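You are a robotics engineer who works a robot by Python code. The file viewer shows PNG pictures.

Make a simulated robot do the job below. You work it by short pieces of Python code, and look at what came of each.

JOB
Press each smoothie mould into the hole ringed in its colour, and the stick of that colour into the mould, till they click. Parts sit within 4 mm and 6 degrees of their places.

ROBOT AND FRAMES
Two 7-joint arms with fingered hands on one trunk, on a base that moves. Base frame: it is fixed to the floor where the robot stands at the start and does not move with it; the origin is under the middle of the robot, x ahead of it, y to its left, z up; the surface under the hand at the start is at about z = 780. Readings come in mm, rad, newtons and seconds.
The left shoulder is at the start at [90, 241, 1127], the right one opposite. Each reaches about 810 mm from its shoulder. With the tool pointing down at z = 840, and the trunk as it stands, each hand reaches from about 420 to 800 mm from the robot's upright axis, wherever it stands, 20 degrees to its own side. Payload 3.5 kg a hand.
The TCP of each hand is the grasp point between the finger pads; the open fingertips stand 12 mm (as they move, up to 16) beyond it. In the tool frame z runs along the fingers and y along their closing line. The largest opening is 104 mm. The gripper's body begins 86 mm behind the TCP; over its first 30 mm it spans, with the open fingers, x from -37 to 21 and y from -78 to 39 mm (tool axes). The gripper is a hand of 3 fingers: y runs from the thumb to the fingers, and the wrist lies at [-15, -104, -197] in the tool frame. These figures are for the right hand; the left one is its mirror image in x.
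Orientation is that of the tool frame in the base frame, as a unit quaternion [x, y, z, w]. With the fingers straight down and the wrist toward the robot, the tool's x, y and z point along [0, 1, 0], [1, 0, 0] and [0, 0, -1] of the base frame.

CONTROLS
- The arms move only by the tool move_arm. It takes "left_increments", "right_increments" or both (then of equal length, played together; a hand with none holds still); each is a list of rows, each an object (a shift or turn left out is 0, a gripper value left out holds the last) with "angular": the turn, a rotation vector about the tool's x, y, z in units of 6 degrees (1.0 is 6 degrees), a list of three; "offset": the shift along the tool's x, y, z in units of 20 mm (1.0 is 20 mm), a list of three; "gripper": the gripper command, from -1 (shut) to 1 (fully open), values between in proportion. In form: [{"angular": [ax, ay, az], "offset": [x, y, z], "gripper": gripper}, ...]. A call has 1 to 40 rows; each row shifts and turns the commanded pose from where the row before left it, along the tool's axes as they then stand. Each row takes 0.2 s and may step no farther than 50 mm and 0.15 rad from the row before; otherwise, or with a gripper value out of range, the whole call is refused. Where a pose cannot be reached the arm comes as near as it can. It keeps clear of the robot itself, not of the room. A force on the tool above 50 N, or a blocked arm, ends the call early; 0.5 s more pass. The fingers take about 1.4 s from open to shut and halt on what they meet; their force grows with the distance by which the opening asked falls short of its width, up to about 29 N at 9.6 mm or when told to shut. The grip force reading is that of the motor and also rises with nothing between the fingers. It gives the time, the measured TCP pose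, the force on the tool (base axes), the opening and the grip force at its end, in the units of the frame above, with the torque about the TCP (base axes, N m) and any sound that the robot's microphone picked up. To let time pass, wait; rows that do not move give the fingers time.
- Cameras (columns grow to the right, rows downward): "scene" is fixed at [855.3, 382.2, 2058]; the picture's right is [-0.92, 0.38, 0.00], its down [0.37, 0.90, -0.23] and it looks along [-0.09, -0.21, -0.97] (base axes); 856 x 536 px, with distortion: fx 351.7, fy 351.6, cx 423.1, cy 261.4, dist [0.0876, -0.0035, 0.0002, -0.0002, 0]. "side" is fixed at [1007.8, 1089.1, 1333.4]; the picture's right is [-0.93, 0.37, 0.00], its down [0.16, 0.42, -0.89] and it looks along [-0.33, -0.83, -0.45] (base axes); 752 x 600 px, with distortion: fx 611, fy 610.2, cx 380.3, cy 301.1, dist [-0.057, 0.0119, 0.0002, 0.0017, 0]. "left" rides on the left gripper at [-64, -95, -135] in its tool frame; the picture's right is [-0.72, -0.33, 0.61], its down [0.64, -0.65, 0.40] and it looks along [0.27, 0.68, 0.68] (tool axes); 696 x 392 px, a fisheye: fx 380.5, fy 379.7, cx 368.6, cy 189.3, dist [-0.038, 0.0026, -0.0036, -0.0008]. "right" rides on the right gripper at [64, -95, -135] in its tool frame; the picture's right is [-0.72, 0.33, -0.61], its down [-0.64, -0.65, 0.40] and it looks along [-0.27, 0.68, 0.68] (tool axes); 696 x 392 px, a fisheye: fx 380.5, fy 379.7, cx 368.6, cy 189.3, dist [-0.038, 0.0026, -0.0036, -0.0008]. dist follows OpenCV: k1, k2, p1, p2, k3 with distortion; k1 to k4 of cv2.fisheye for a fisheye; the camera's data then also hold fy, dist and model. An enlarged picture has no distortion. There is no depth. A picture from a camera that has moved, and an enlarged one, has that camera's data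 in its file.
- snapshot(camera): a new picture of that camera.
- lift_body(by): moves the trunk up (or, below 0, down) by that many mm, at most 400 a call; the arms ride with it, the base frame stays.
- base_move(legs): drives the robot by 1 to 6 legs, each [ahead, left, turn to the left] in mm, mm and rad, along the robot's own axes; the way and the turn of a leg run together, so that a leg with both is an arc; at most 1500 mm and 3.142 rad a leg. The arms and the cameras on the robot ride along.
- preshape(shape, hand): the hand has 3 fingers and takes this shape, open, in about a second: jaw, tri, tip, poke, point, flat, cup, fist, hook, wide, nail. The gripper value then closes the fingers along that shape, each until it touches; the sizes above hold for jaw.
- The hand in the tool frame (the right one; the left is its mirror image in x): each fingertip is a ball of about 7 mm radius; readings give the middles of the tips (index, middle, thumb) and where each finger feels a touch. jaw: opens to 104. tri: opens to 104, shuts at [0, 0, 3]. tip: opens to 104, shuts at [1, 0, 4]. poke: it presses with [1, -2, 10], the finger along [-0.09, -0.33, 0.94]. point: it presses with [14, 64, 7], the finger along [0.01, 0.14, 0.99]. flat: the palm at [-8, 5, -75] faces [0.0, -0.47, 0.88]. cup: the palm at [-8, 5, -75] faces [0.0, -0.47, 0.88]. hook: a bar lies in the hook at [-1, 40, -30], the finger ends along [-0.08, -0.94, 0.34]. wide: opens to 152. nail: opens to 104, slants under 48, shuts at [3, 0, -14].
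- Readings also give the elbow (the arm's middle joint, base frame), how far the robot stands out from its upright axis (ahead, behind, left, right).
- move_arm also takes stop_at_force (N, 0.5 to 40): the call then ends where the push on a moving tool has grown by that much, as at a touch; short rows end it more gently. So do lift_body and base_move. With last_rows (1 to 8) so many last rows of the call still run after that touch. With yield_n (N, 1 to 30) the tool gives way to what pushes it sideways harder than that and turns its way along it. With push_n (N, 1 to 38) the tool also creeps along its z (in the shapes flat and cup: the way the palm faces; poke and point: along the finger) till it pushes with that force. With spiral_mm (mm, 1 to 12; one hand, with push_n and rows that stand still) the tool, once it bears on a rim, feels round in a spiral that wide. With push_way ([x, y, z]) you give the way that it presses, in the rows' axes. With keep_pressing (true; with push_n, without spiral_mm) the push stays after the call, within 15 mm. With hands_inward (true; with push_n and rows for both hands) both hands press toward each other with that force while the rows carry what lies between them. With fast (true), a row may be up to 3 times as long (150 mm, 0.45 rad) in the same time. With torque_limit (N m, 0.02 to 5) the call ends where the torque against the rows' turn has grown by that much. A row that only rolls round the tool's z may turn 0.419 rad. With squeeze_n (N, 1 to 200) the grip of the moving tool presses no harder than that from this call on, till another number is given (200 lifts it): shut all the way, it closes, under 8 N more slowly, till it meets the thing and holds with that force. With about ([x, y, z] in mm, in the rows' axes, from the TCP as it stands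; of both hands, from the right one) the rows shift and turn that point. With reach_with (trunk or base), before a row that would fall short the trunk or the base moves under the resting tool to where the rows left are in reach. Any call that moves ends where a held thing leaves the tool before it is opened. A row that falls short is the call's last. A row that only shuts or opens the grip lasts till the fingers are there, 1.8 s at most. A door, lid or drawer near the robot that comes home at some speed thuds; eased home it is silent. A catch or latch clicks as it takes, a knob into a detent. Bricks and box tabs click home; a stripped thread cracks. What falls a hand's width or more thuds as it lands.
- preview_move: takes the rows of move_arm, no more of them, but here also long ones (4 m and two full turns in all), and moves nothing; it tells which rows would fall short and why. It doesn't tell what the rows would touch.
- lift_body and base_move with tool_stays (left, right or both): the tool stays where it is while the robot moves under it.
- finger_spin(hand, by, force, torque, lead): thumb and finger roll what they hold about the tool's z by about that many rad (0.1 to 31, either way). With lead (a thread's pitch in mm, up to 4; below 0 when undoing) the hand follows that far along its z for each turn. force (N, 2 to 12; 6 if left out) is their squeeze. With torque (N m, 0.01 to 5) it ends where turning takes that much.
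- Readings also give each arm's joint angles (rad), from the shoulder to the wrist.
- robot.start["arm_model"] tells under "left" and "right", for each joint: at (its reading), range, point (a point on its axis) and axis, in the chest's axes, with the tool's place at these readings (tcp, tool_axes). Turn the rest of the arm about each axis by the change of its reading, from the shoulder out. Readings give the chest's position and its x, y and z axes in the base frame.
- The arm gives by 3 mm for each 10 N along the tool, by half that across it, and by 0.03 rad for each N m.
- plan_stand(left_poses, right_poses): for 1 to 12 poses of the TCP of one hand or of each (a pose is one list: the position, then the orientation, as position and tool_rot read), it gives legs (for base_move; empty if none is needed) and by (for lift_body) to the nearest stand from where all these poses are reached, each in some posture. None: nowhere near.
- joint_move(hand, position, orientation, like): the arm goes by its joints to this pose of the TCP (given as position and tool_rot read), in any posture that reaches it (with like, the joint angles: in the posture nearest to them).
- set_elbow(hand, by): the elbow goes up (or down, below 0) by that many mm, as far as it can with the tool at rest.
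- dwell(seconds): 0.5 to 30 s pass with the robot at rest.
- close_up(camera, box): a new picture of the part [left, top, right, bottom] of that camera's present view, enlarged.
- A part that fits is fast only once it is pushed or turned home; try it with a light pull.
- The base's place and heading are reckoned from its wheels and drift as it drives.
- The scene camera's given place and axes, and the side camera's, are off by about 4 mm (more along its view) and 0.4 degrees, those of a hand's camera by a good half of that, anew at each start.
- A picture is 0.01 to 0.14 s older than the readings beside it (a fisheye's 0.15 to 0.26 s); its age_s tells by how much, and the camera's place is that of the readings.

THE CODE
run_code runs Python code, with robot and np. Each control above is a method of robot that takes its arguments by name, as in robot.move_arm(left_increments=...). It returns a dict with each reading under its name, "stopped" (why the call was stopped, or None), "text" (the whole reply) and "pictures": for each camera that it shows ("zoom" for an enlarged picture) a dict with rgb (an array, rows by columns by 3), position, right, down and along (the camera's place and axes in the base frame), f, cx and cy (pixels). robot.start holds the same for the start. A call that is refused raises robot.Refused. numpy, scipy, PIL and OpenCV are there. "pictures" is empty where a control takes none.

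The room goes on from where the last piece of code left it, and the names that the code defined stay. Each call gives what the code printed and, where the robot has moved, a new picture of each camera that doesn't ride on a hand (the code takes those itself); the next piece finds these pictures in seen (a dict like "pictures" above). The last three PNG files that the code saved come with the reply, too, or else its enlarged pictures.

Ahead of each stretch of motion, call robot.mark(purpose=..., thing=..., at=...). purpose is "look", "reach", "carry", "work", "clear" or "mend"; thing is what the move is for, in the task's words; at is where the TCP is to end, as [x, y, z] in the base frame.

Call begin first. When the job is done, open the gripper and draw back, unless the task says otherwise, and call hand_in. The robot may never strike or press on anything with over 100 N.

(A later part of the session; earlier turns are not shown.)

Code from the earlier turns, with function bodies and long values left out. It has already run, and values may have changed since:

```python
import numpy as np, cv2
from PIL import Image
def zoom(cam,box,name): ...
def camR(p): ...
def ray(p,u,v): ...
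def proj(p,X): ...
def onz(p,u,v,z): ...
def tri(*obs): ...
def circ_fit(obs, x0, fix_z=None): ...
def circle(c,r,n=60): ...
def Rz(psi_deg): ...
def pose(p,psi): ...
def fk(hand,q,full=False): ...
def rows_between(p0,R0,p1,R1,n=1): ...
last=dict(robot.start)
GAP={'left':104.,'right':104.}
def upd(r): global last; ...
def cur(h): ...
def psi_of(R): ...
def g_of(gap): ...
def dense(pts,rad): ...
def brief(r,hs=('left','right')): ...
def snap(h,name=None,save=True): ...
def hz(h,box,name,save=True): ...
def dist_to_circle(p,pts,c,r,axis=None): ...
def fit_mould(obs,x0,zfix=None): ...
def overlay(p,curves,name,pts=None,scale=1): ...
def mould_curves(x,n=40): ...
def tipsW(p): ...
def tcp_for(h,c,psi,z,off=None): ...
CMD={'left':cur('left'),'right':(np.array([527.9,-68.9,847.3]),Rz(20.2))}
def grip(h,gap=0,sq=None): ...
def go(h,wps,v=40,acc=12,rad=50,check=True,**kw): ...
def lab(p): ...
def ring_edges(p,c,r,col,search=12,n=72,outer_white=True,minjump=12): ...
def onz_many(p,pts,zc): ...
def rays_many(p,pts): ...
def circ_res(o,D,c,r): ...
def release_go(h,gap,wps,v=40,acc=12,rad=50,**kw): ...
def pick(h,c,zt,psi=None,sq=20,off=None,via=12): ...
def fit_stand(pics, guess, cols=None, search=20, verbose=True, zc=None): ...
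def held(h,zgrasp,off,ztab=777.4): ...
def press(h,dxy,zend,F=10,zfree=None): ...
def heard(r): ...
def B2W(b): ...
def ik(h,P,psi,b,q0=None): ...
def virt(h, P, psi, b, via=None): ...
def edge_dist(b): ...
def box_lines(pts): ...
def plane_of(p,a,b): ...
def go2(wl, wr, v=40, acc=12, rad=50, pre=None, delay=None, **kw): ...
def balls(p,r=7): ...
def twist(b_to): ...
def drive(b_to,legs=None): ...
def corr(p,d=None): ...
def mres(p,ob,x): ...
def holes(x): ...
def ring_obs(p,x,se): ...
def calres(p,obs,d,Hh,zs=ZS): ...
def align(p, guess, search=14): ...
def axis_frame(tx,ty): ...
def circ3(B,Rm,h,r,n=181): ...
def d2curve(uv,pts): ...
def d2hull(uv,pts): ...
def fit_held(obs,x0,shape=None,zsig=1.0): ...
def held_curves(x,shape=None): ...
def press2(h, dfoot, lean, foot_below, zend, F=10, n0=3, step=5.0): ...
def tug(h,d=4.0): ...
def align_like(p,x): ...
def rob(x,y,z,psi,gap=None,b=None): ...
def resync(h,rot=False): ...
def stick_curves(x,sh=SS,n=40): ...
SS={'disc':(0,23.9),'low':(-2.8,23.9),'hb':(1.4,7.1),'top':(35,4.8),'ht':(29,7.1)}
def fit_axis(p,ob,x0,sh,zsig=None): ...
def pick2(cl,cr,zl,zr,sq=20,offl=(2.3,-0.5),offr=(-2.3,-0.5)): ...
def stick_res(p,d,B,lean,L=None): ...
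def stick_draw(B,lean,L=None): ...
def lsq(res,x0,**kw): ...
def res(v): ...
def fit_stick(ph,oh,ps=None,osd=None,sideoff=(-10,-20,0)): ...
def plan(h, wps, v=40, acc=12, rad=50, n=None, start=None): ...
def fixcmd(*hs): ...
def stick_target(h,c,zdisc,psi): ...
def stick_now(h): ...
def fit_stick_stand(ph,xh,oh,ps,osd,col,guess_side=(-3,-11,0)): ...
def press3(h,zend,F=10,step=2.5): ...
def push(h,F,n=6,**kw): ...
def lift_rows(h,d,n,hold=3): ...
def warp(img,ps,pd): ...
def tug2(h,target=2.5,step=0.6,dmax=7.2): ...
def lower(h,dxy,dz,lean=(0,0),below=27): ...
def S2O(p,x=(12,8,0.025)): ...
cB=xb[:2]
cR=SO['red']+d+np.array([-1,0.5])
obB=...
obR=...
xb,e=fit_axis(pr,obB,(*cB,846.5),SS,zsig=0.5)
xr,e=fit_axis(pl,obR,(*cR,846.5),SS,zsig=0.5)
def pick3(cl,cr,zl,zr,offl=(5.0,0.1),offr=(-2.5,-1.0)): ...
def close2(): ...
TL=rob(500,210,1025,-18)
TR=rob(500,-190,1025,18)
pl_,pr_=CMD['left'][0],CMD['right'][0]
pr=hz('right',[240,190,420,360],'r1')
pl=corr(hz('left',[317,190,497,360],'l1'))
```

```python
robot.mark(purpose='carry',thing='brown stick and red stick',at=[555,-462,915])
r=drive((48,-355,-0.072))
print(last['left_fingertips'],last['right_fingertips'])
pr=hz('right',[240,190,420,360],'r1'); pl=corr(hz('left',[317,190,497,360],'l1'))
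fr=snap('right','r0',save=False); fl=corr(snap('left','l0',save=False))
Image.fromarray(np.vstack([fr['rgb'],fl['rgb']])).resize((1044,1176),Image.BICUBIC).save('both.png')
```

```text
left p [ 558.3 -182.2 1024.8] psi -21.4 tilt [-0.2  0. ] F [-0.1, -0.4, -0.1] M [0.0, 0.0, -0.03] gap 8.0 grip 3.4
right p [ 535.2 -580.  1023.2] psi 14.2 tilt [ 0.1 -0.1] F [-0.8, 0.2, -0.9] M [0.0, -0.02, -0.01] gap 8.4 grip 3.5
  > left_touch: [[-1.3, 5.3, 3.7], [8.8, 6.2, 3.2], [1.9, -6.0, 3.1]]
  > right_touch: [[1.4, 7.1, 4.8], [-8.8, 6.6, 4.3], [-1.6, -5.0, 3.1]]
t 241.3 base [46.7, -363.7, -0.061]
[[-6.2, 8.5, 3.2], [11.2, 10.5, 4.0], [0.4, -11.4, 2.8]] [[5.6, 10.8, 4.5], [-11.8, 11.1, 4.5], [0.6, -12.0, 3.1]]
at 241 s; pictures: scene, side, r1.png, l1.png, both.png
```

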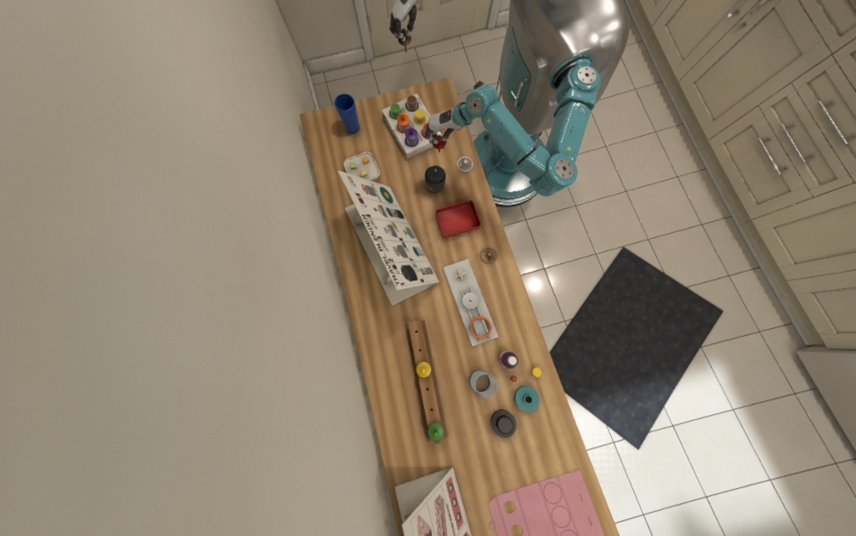

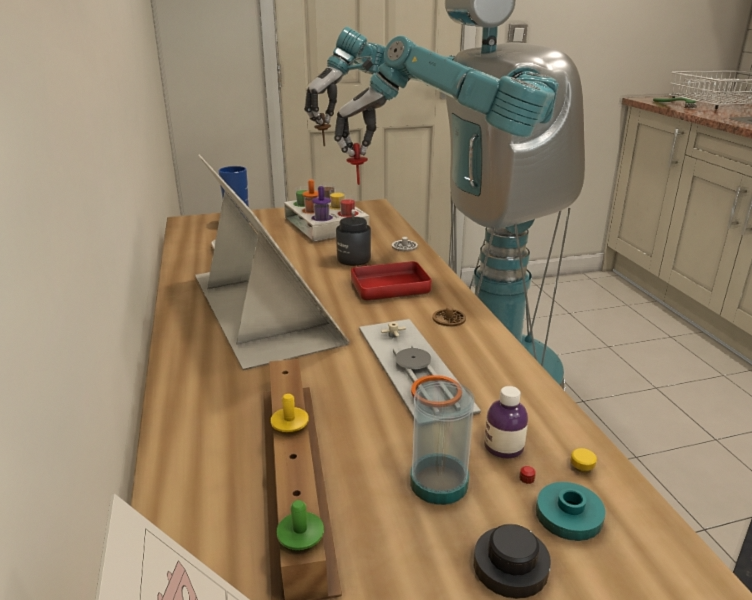

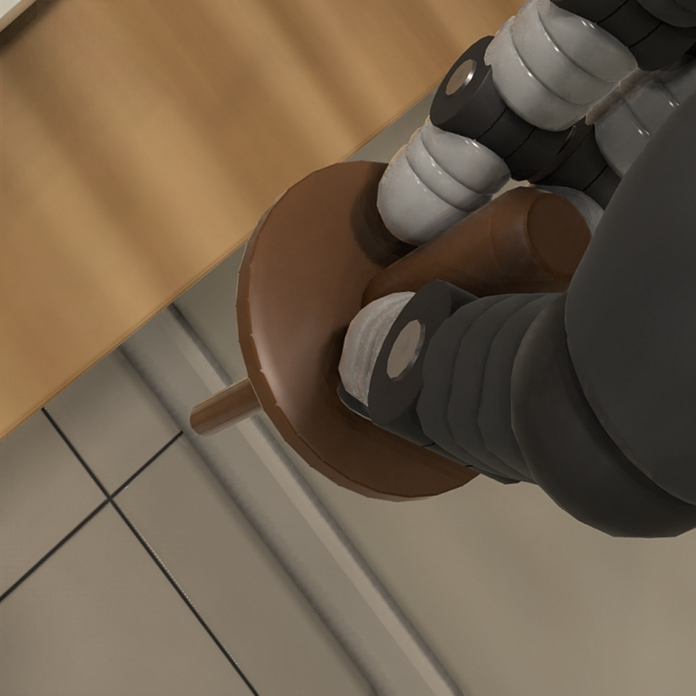

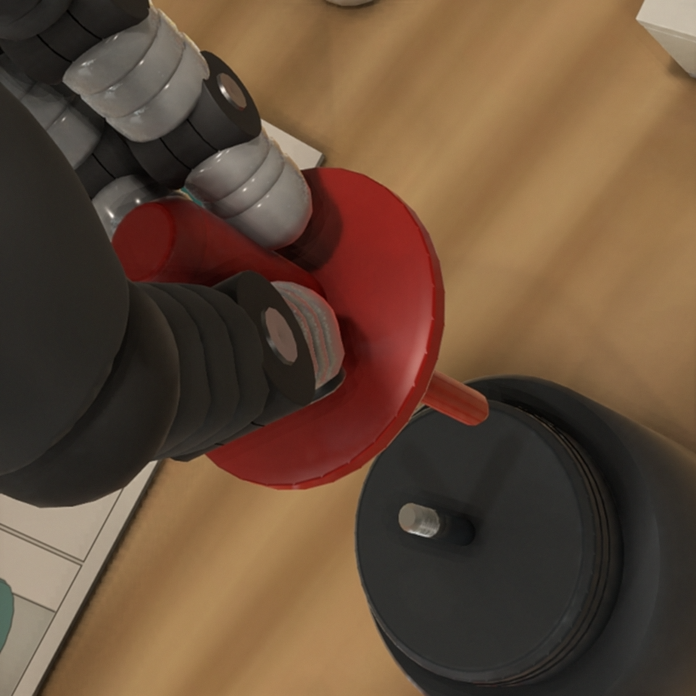

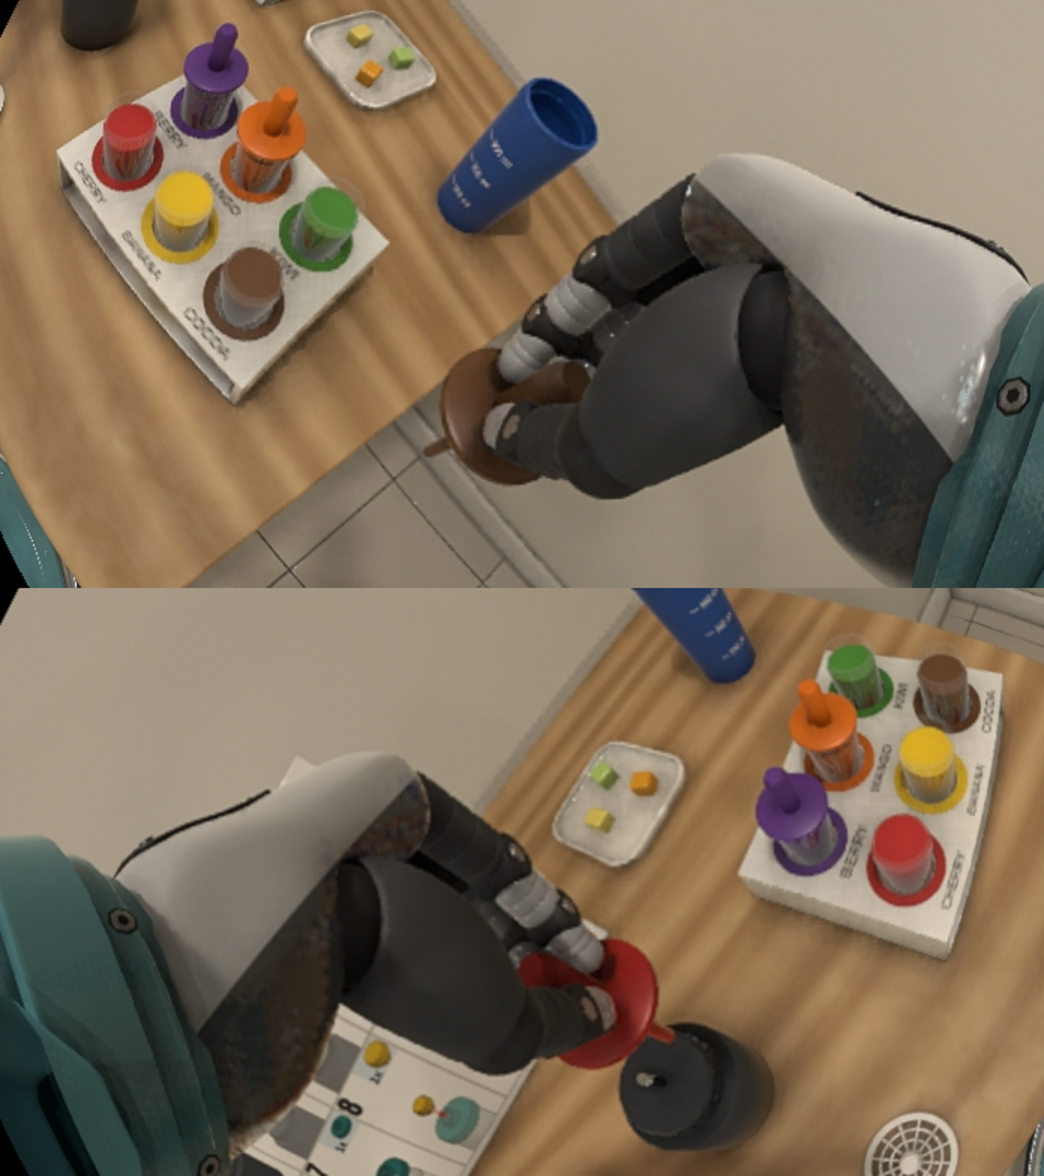

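```python
sr=hz('right',[30,20,270,270],'sr',save=False); sl=corr(hz('left',[480,20,680,250],'sl',save=False))
xr_,Hr=fit_stand([sr],(8,18,0.04),search=25); xl_,Hl=fit_stand([sl],(8,18,0.04),search=25)
print(Hr['brown'],Hr['red'],Hl['brown'],Hl['red'])
overlay(sr,[circle((*Hr[c],xr_[3]),27.8) for c in Hr],'o1'); overlay(sl,[circle((*Hl[c],xl_[3]),27.8) for c in Hl],'o2')
ss=zoom('side',[300,105,390,190],'s1')
```

```text
stand fit [9.487, 20.106, 0.037, 825.872] {'brown': 52, 'yellow': 52, 'red': 53, 'orange': 50, 'purple': 46, 'green': 57} med res 0.07
stand fit [12.052, 16.78, 0.036, 823.925] {'brown': 40, 'yellow': 54, 'red': 56, 'orange': 41, 'purple': 50, 'green': 36} med res 0.11
[ 558.8 -459.1] [ 539.1 -327.2] [ 561.3 -462.4] [ 541.8 -330.5]
at 241 s; pictures: o1.png, o2.png, s1.png
```

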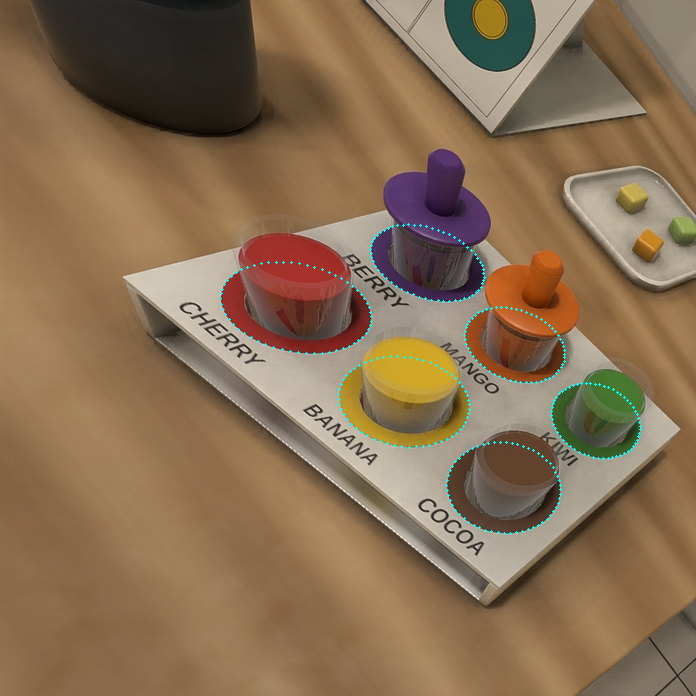

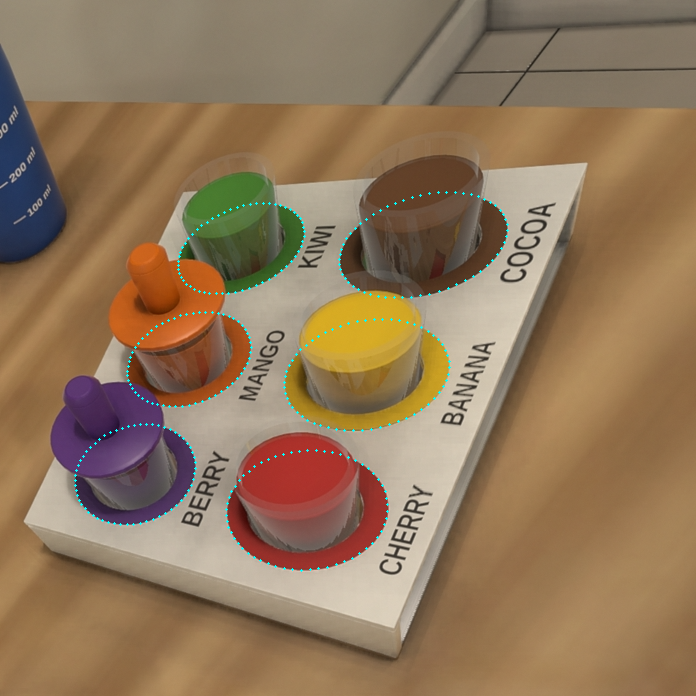

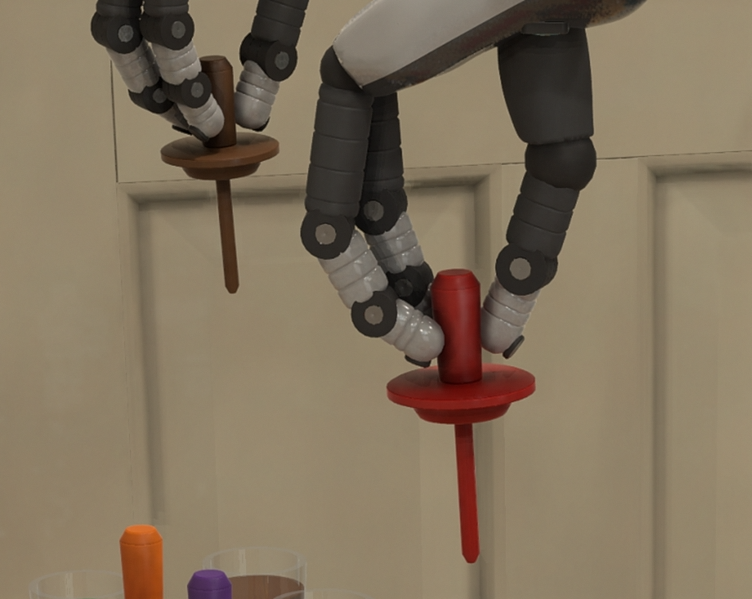

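```python
ohl={'disc':[(330,168),(380,185),(420,228),(240,478),(210,458)],'low':[(444,300),(435,370),(390,440),(340,478),(290,489)],'tip':(478,409),'topc':(143,240)}
osl={'disc':[(387,390),(535,380),(500,366),(420,371)],'low':[(460,410),(420,408),(500,403)],'tip':(472,555),'topc':(455,273),'rod':[(464,430),(468,495)]}
vl=fit_stick(pl,ohl,ss,osl,sideoff=(-8,-31,-1))
ohr={'disc':[(350,161),(300,180),(265,215),(470,480),(440,494)],'low':[(237,300),(248,370),(290,445),(340,487),(395,500)],'tip':(200,421),'topc':(558,229)}
osr={'disc':[(161,153),(279,144),(255,134),(185,140)],'low':[(220,168),(185,167),(255,162)],'tip':(233,288),'topc':(215,58),'rod':[(223,185),(228,240)]}
vr=fit_stick(pr,ohr,ss,osr,sideoff=(-22,-31,-1))
overlay(pl,stick_draw(vl[:3],vl[3:5]),'o1'); overlay(pr,stick_draw(vr[:3],vr[3:5]),'o2'); overlay(ss,stick_draw(vl[5:8],vl[3:5])+stick_draw(vr[5:8],vr[3:5]),'o3')
```

```text
left disc [ 559.8 -175.9 1005. ] lean [ 2.4 -1.6] in tool [ 6.4 -0.9 19.8] [-0.6  2.6] max res 0.6 mean 0.18
right disc [ 534.8 -582.2 1007.9] lean [3.4 1.4] in tool [-2.  -0.9 15.3] [0.4 3.7] max res 2.0 mean 0.3
at 241 s; pictures: o1.png, o2.png, o3.png
```

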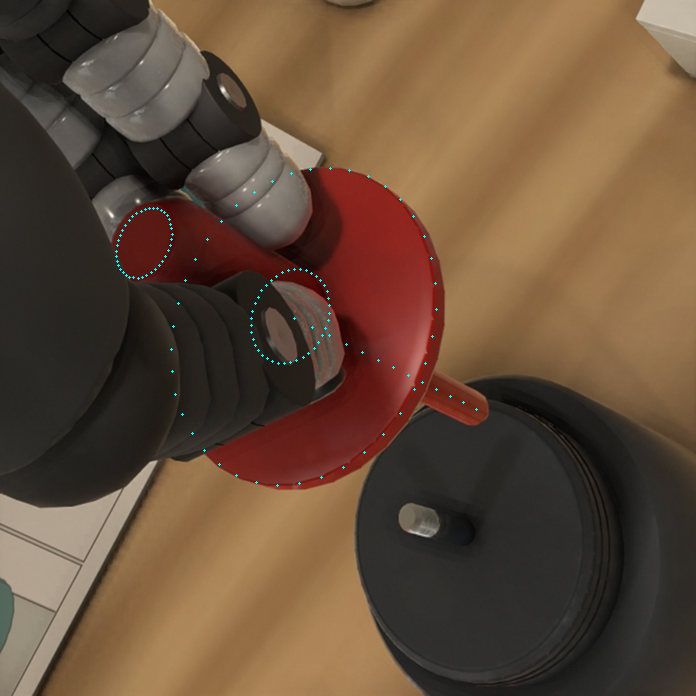

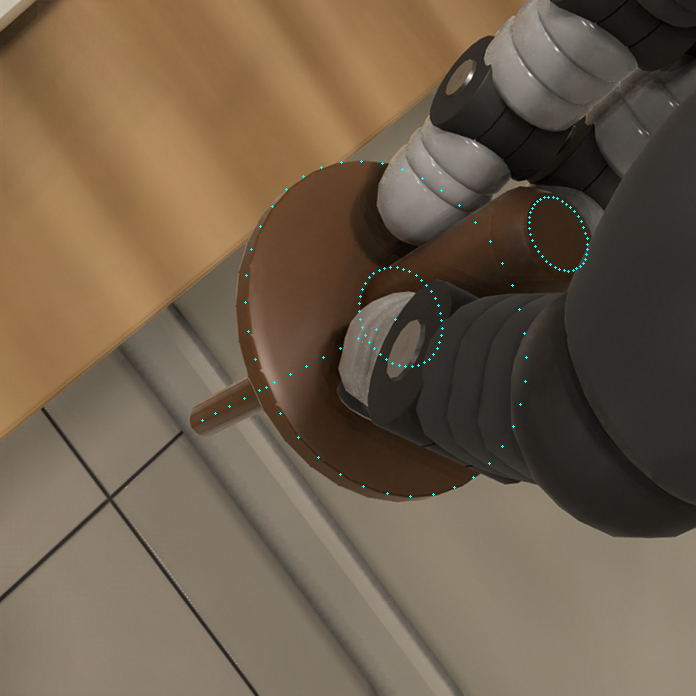

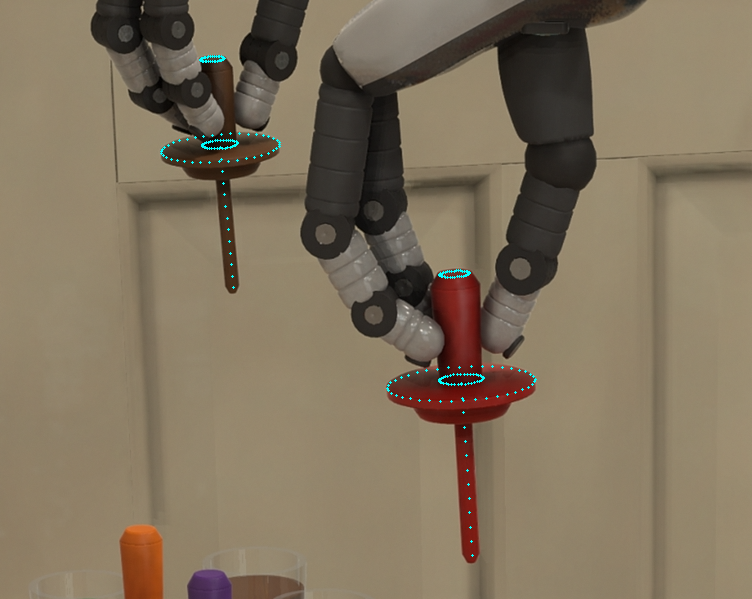

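```python
T=stick_target('left',(542.5,-329.0),893,-25); print(T)
robot.mark(purpose='carry',thing='red stick',at=[T[0],T[1],892])
r=go('left',[(T[0],T[1],990,-25),T],v=35,acc=9,rad=40); fixcmd('left')
pl=corr(hz('left',[317,190,497,360],'l1')); sl=corr(hz('left',[300,100,580,390],'sl',save=False))
xl_,Hl=fit_stand([sl],(12,18,0.036),search=16,zc=0.05); print(Hl['red'],stick_now('left'),last['left_fingertips'])
overlay(sl,[circle((*Hl[c],xl_[3]),27.8) for c in Hl],'o2')
ss=zoom('side',[290,160,380,245],'s1')
```

```text
(539.8445370814294, -334.6297852539126, 912.8435610215075, -25)
left p [ 539.2 -333.7  913.4] psi -24.7 tilt [ 1.8 -1.7] F [-0.2, -0.4, 0.0] M [-0.03, 0.02, -0.01] gap 7.9 grip 2.9
  > left_touch: [[-3.1, 4.9, 3.7], [8.2, 6.1, 3.7], [2.1, -8.0, 3.3]]
  > right_touch: [[2.3, 6.8, 2.6], [-7.8, 6.6, 3.9], [-1.2, -4.8, 3.1]]
  > left joints allow a turn about the tool's z of: [3.84, -1.92]
t 244.0 base [46.7, -363.7, -0.061]
stand fit [12.076, 19.685, 0.035, 825.316] {'brown': 50, 'yellow': 53, 'red': 52, 'orange': 51, 'green': 53} med res 0.09
[ 541.9 -327.6] (array([ 541.7, -328.1,  893.5]), array([0.3, 0.1])) [[-6.2, 8.5, 3.2], [11.2, 10.5, 4.0], [0.4, -11.4, 2.8]]
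at 244 s; pictures: scene, side, l1.png, o2.png, s1.png
```

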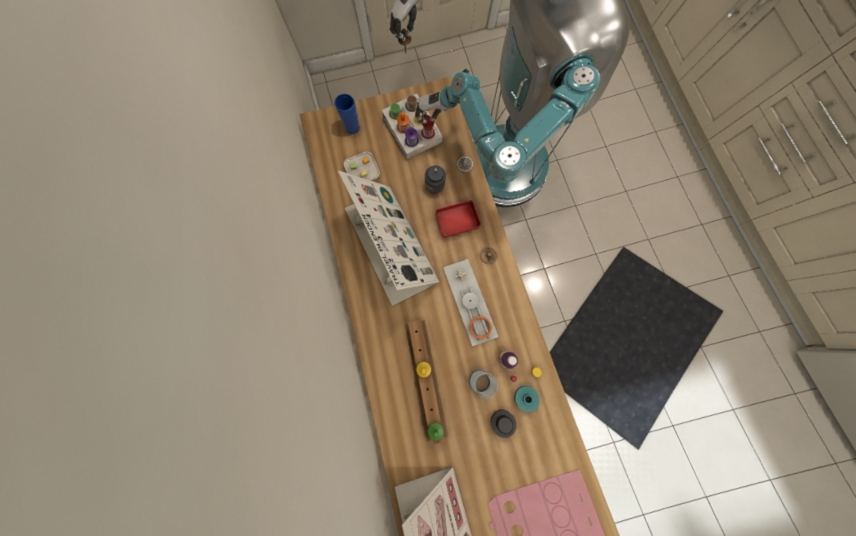

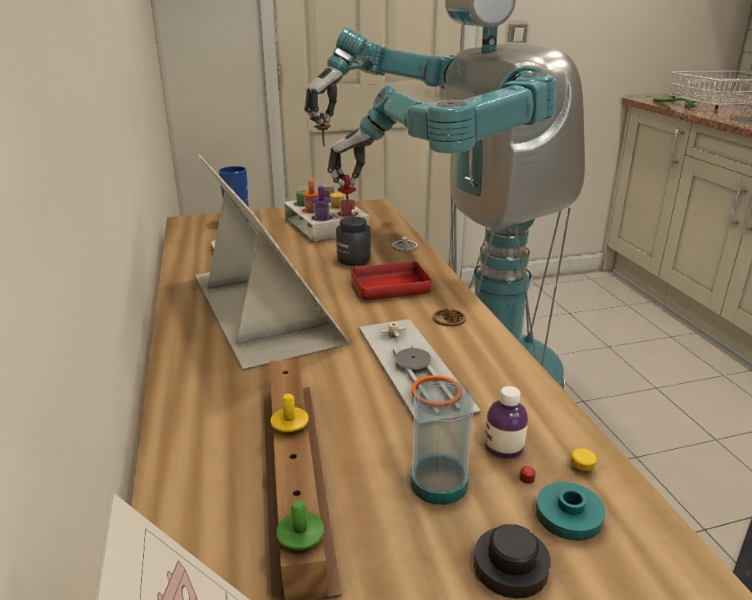

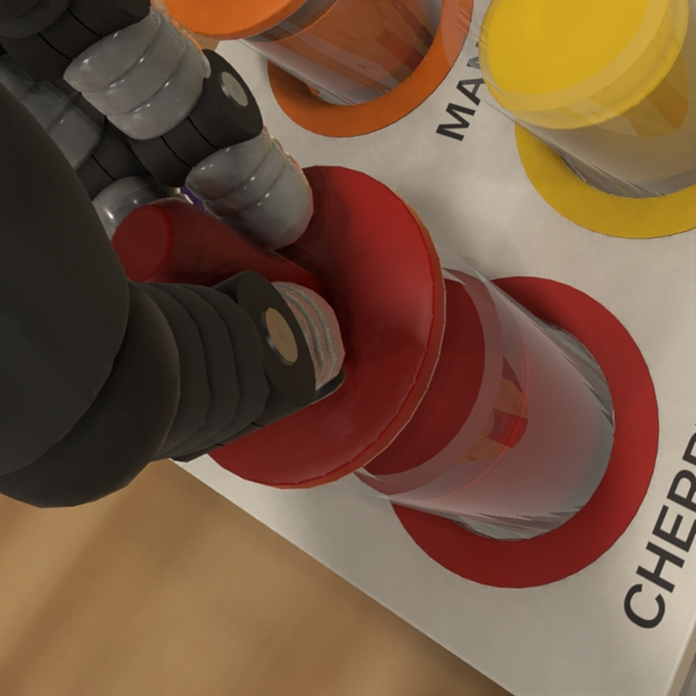

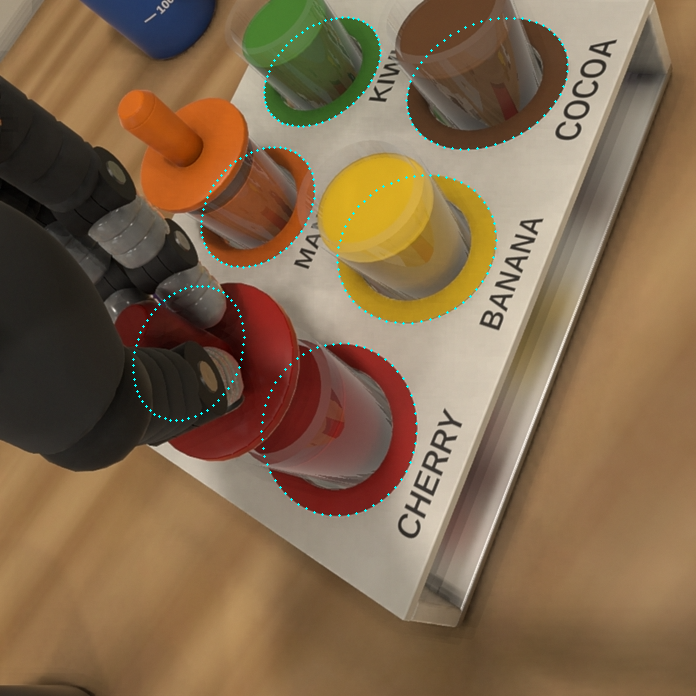

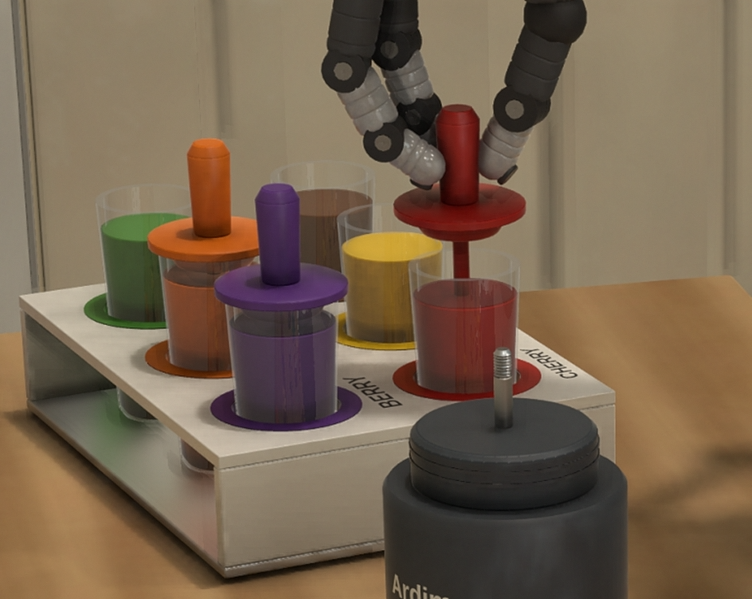

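```python
ohl={'disc':[(330,166),(380,183),(420,226),(240,477),(212,457)],'low':[(446,300),(436,370),(391,440),(340,478),(290,489)],'topc':(143,242)}
osl={'disc':[(394,205),(525,201),(495,186),(420,190)],'low':[(460,231),(425,228),(495,226)],'topc':(457,107),'rod':[(460.5,245),(462,290)]}
v=fit_stick_stand(pl,xl_,ohl,ss,osl,'red',guess_side=(-3.5,-12.4,-0.008))
```

```text
side align [ -4.  -14.6  -0.  823.7] | disc off the axis [1.1 0.4] z 893.7 lean [0.6 0.3] res max 0.6 mean 0.23
at 244 s; pictures: o1.png, o2.png
```

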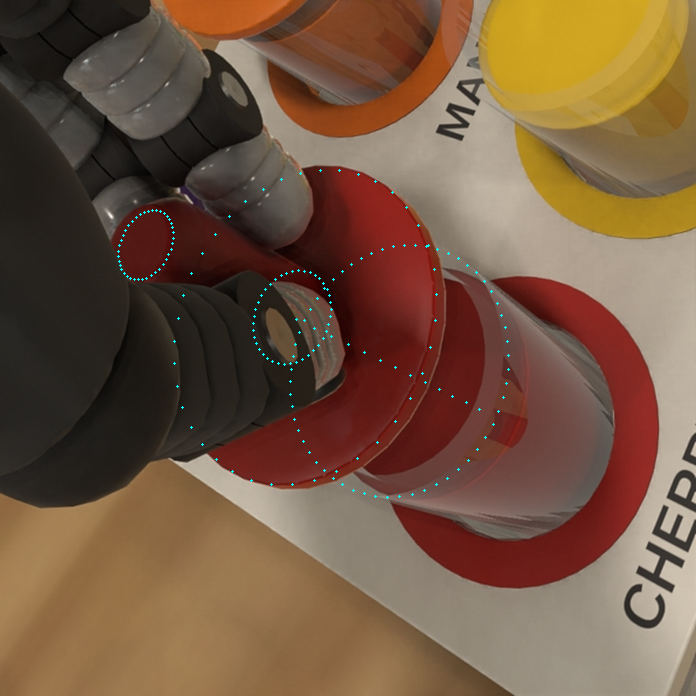

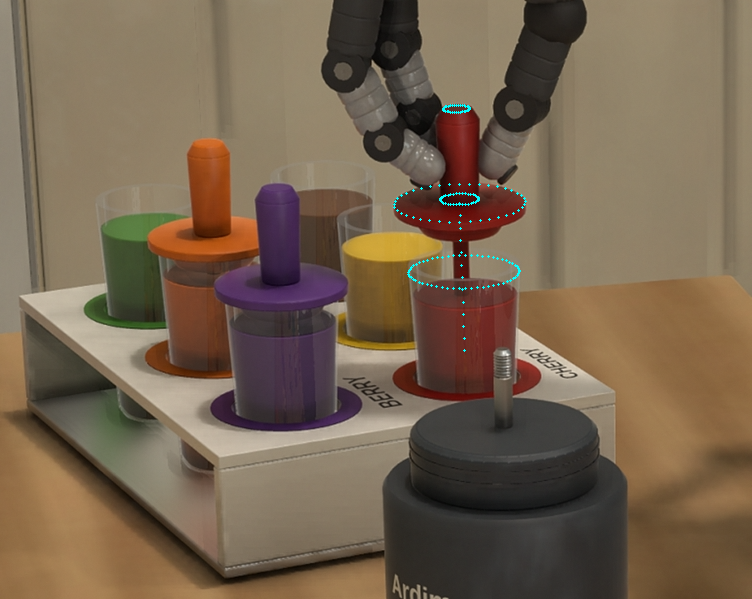

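```python
def set_in(h,dxy,dz,gap=20):
    p0,R0=CMD[h]; p1=p0+np.array([dxy[0],dxy[1],-6]); p2=np.array([p1[0],p1[1],p0[2]-dz])
    rows=rows_between(p0,R0,p1,R0,1)+rows_between(p1,R0,p2,R0,3)
    rows=[{k_:[float(x) for x in v_] for k_,v_ in r_.items()} for r_ in rows]
    r=upd(robot.move_arm(**{h+'_increments':rows})); CMD[h]=(p2,R0); brief(r,(h,))
    if r['stopped'] or np.linalg.norm(last[h+'_wrist_force'])>2.5 or heard(r): print('not opening'); return r
    return grip(h,gap)
r=set_in('left',(-1.0,-0.4),18.5)
pl=corr(hz('left',[317,190,497,360],'l1')); ss=zoom('side',[320,170,380,230],'s1')
```

```text
left p [ 538.3 -333.2  895.5] psi -24.9 tilt [ 1.8 -1.7] F [-0.2, -0.3, 0.3] M [0.01, -0.01, 0.01] gap 7.9 grip 3.5
  > left_touch: [[-2.5, 4.8, 3.7], [9.1, 6.2, 4.0], [2.0, -7.2, 3.8]]
  > right_touch: [[1.8, 6.9, 3.3], [-6.5, 6.7, 3.5], [-0.6, -6.2, 3.1]]
  > left joints allow a turn about the tool's z of: [3.84, -1.92]
t 245.3 base [46.7, -363.7, -0.061]
left p [ 538.5 -333.   895.6] psi -24.7 tilt [ 1.8 -1.7] F [0.1, 0.5, 0.2] M [-0.01, 0.0, 0.02] gap 18.7 grip 0.1
  > left_mean force: [0.17, 0.11, -0.2]
  > right_mean force: [-0.05, 0.08, -0.2]
  > right_touch: [[1.7, 7.1, 4.2], [-6.7, 6.5, 4.6], [-1.2, -5.3, 3.6]]
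  > left joints allow a turn about the tool's z of: [3.84, -1.92]
t 246.7 base [46.7, -363.7, -0.061]
[[-5.9, 16.5, 4.5], [10.8, 16.6, 4.0], [-0.2, -17.3, 2.8]]
at 247 s; pictures: scene, side, l1.png, s1.png
```

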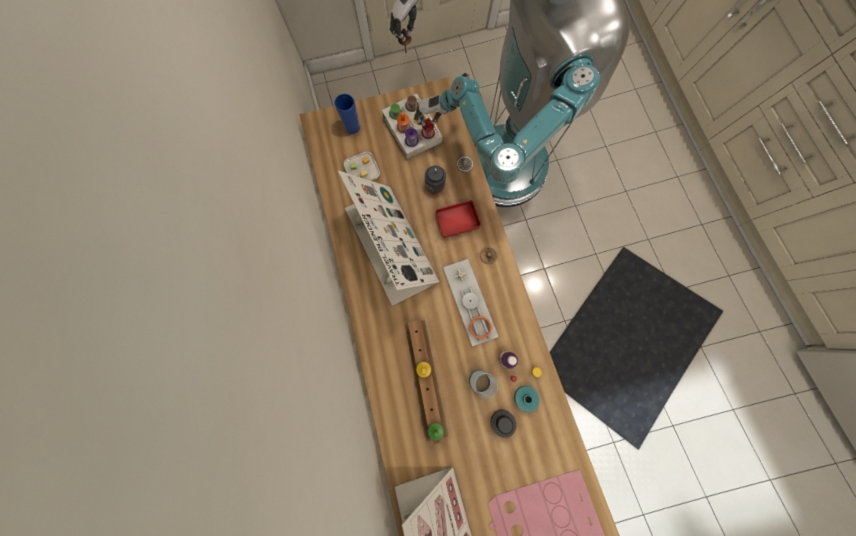

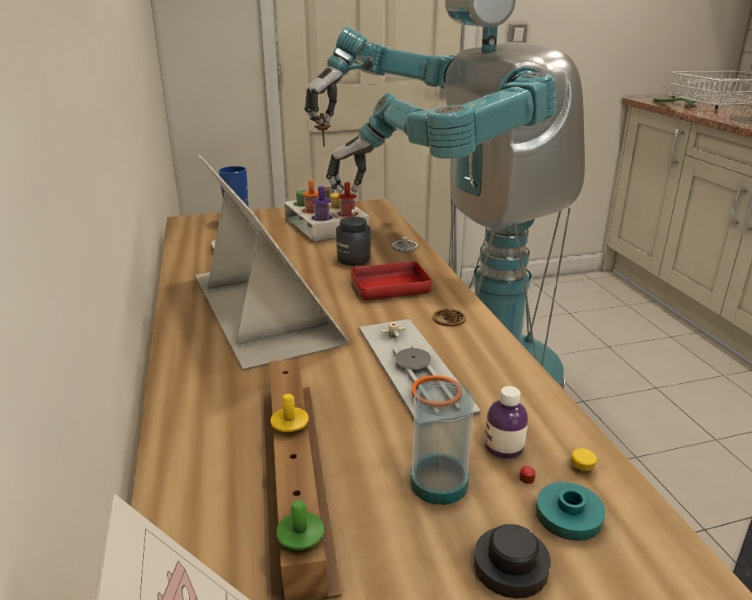

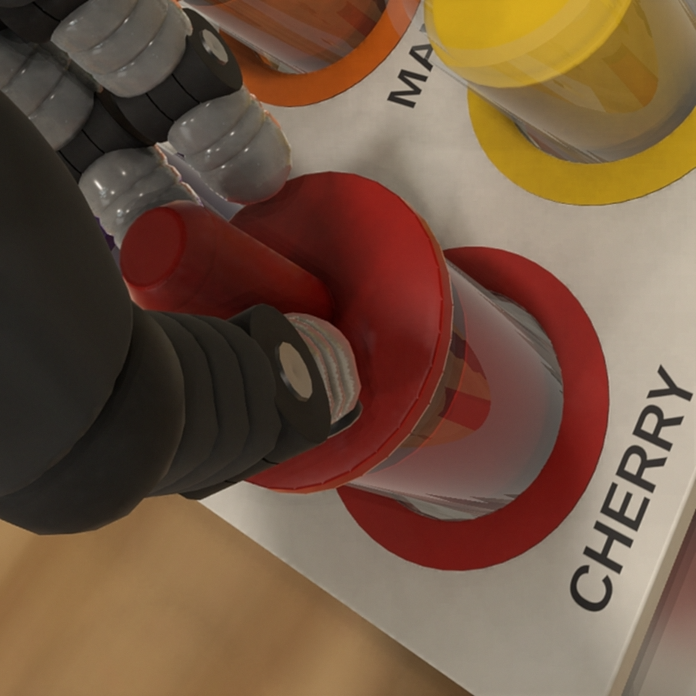

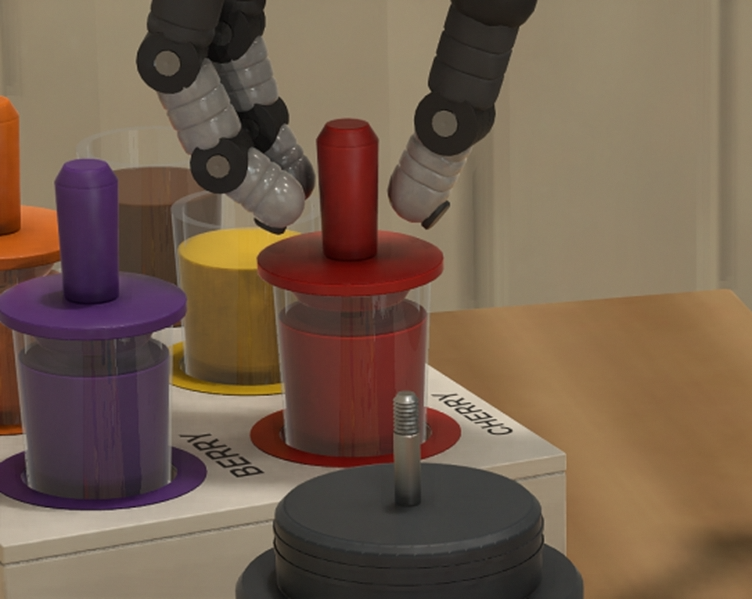

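```python
robot.mark(purpose='work',thing='red stick',at=[538.5,-333,883])
r=push('left',9,n=8)
if not heard(r) and not r['stopped']: r=push('left',14,n=5)
pl=corr(hz('left',[317,190,497,360],'l1')); ss=zoom('side',[320,170,380,230],'s2')
```

```text
left p [ 539.8 -335.8  888.1] psi -24.9 tilt [ 1.7 -1.9] F [-2.0, -0.1, 9.4] M [0.07, 0.2, 0.01] gap 19.6 grip 0.1
  > left_mean force: [-1.01, 0.41, 6.63]
  > left_touch: [-, -, [-4.2, -20.7, 11.8]]
  > right_mean force: [-0.04, 0.07, 0.05]
  > right_touch: [[1.2, 7.3, 3.0], [-7.7, 7.1, 3.6], [-0.9, -4.7, 2.5]]
  > left joints allow a turn about the tool's z of: [3.84, -1.92]
  > heard: snap
t 248.9 base [46.7, -363.7, -0.061]
[[-5.9, 16.5, 4.5], [10.8, 16.6, 4.0], [-0.1, -18.3, 3.3]]
at 249 s; pictures: scene, side, l1.png, s2.png
```

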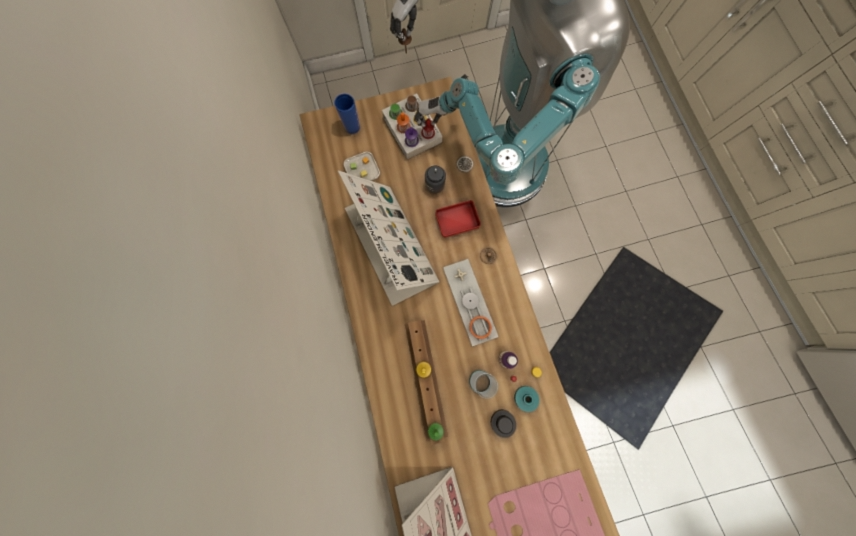

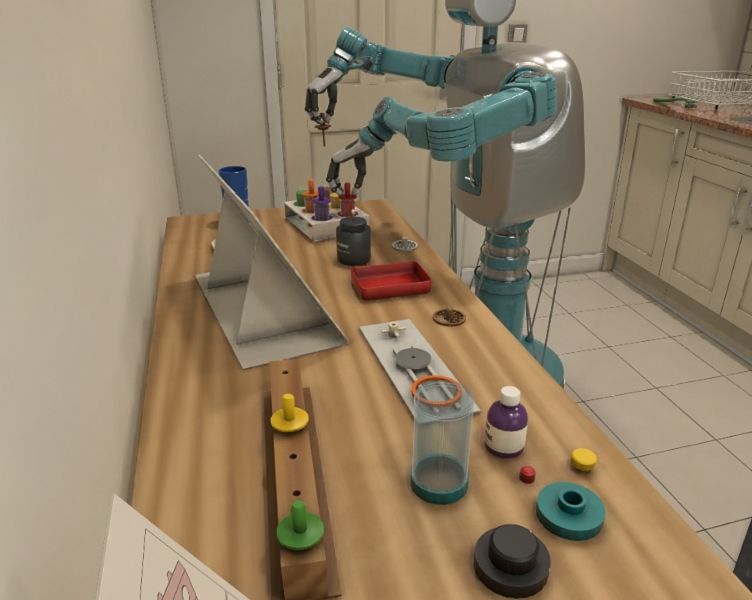

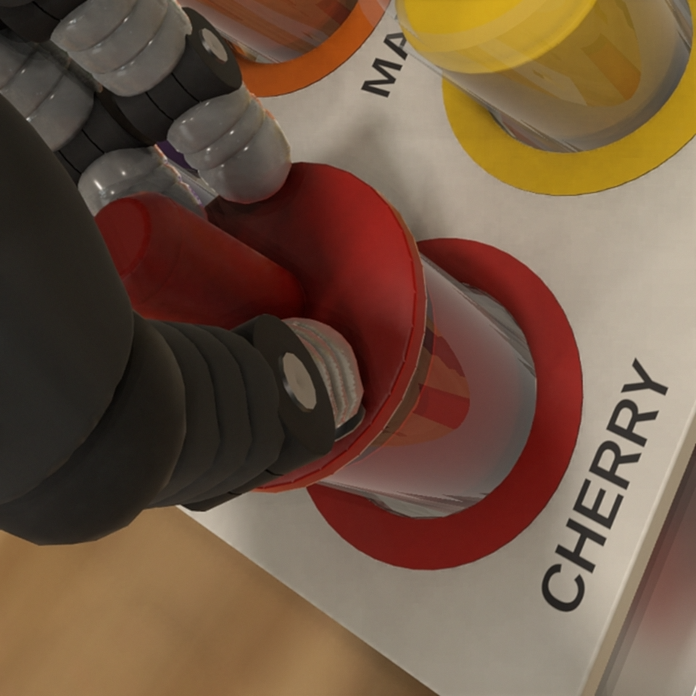

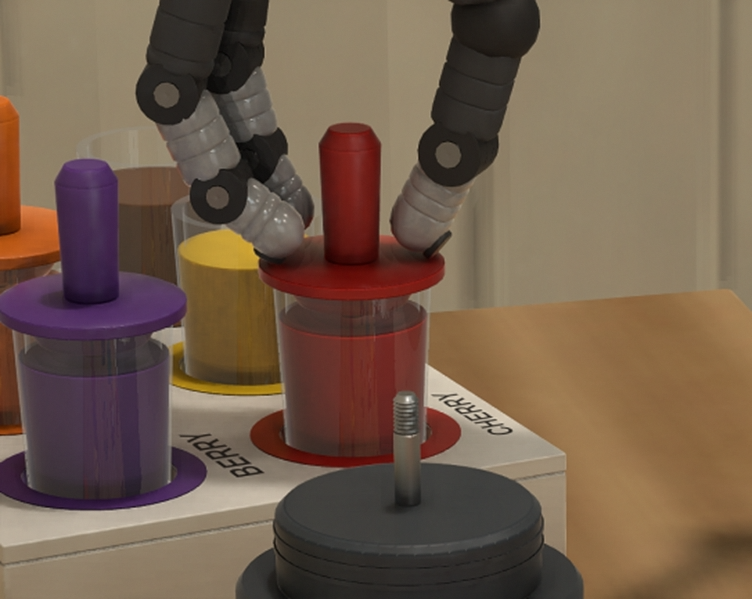

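```python
def check_stick(h,up=9.0,F=2.0):
    R=CMD[h][1]; o=[float(v) for v in R.T@np.array([0,0,up/2/20])]
    r=upd(robot.move_arm(**{h+'_increments':[{'offset':o},{'offset':o},{'gripper':g_of(7)}]},squeeze_n=8)); GAP[h]=7; brief(r,(h,)); print(last[h+'_fingertips'])
    if heard(r) or np.linalg.norm(last[h+'_wrist_force'])>3.5: return r
    return tug2(h,F)
r=check_stick('left'); print(heard(r))
ss=zoom('side',[320,170,380,230],'s2')
```

```text
left p [ 539.  -335.5  892.8] psi -24.7 tilt [ 1.8 -1.8] F [0.0, 1.0, 0.4] M [-0.02, -0.01, -0.01] gap 8.2 grip 6.0
  > left_touch: [-, [8.7, 6.7, 4.3], [2.0, -6.1, 2.6]]
  > right_touch: [[1.8, 6.6, 2.7], [-8.5, 7.1, 2.9], [-0.5, -6.3, 2.4]]
  > left joints allow a turn about the tool's z of: [3.84, -1.92]
  > heard: pop
t 250.2 base [46.7, -363.7, -0.061]
[[-6.1, 11.1, 4.2], [11.2, 11.5, 3.7], [-0.5, -11.9, 3.1]]
['heard: pop']
at 250 s; pictures: scene, side, s2.png
```

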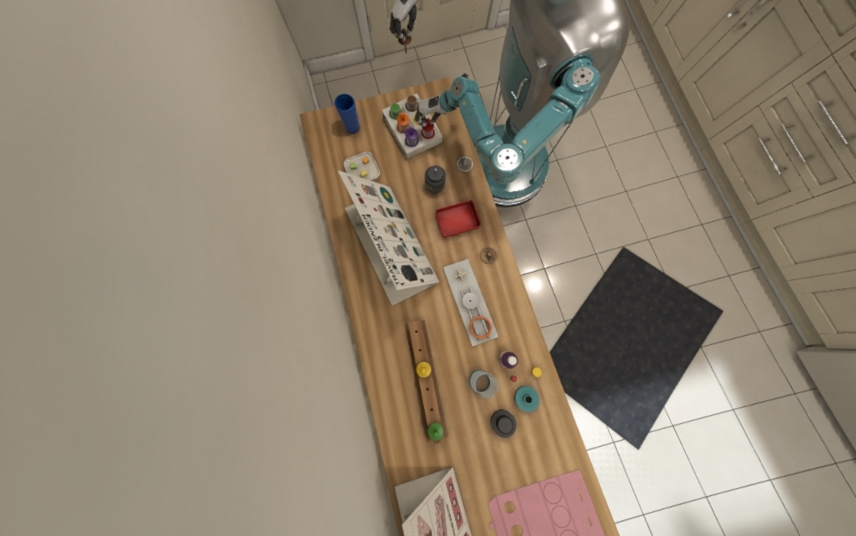

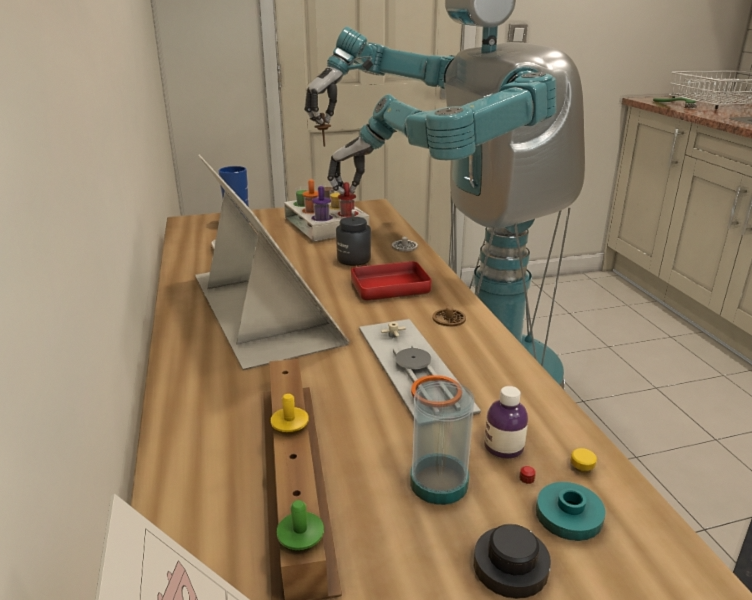

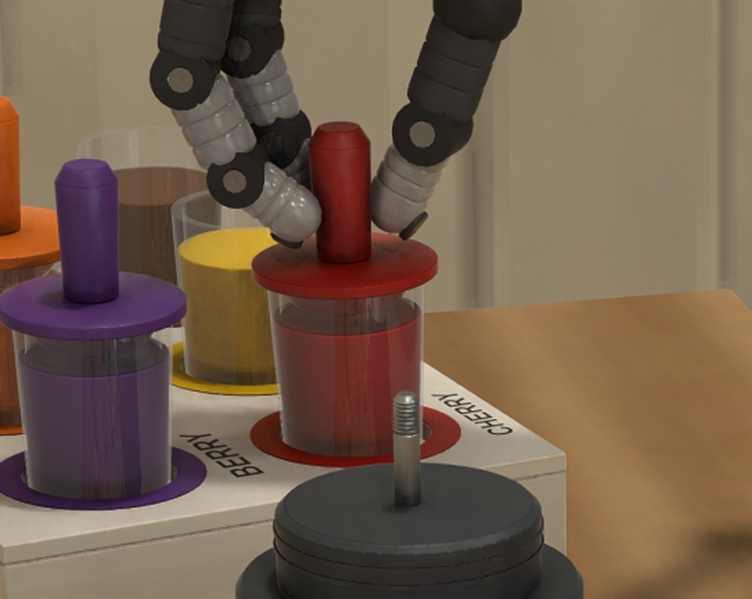

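```python
sl=corr(hz('left',[300,100,580,390],'sl',save=False)); xl_,Hl=fit_stand([sl],(12,19,0.035),search=12,zc=0.05); print(Hl)
def rectclear(h,T,Hh,col,yo=62):
    out={}
    for c,q in Hh.items():
        if c==col: continue
        t=Rz(T[3]).T@np.array([q[0]-T[0],q[1]-T[1],0]); xr=(-14,19) if h=='left' else (-19,14)
        df=np.hypot(max(xr[0]-t[0],0,t[0]-xr[1]),max(30-t[1],0,t[1]-yo)); dt=np.hypot(max(abs(t[0])-11,0),max(-52-t[1],0,t[1]+28))
        out[c]=(round(float(df-23.9),1),round(float(dt-23.9),1))
    return out
for ps_ in (-30,-34,-38):
    g=tcp_for('left',Hl['red'],ps_,852.5,(5.5,-1.0)); print(g,rectclear('left',g,{c:Hl[c]-Rz(ps_)[:2,0]*3.3 for c in Hl},'red'))
```

```text
stand fit [12.591, 18.416, 0.037, 827.028] {'brown': 43, 'yellow': 53, 'red': 49, 'orange': 38, 'green': 42} med res 0.09
{'brown': array([ 561.9, -460.8]), 'yellow': array([ 552. , -394.8]), 'red': array([ 542.2, -328.9]), 'orange': array([ 623.9, -384.2]), 'purple': array([ 614.1, -318.2]), 'green': array([ 633.7, -450.1])}
(540.3631698174489, -334.1776536066417, 852.5, -30) {'brown': (66.5, 118.9), 'yellow': (12.1, 54.8), 'orange': (11.5, 101.5), 'purple': (4.5, 67.5), 'green': (64.1, 149.1)}
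(540.0006210171305, -334.03341343835075, 852.5, -34) {'brown': (62.6, 120.8), 'yellow': (9.1, 56.5), 'orange': (11.7, 101.7), 'purple': (8.4, 66.2), 'green': (63.2, 150.5)}
(539.6490170529801, -333.8642345059899, 852.5, -38) {'brown': (58.9, 122.6), 'yellow': (5.8, 58.1), 'orange': (11.5, 101.5), 'purple': (12.0, 64.7), 'green': (62.9, 151.7)}
at 251 s; pictures: 470_zoom.png
```

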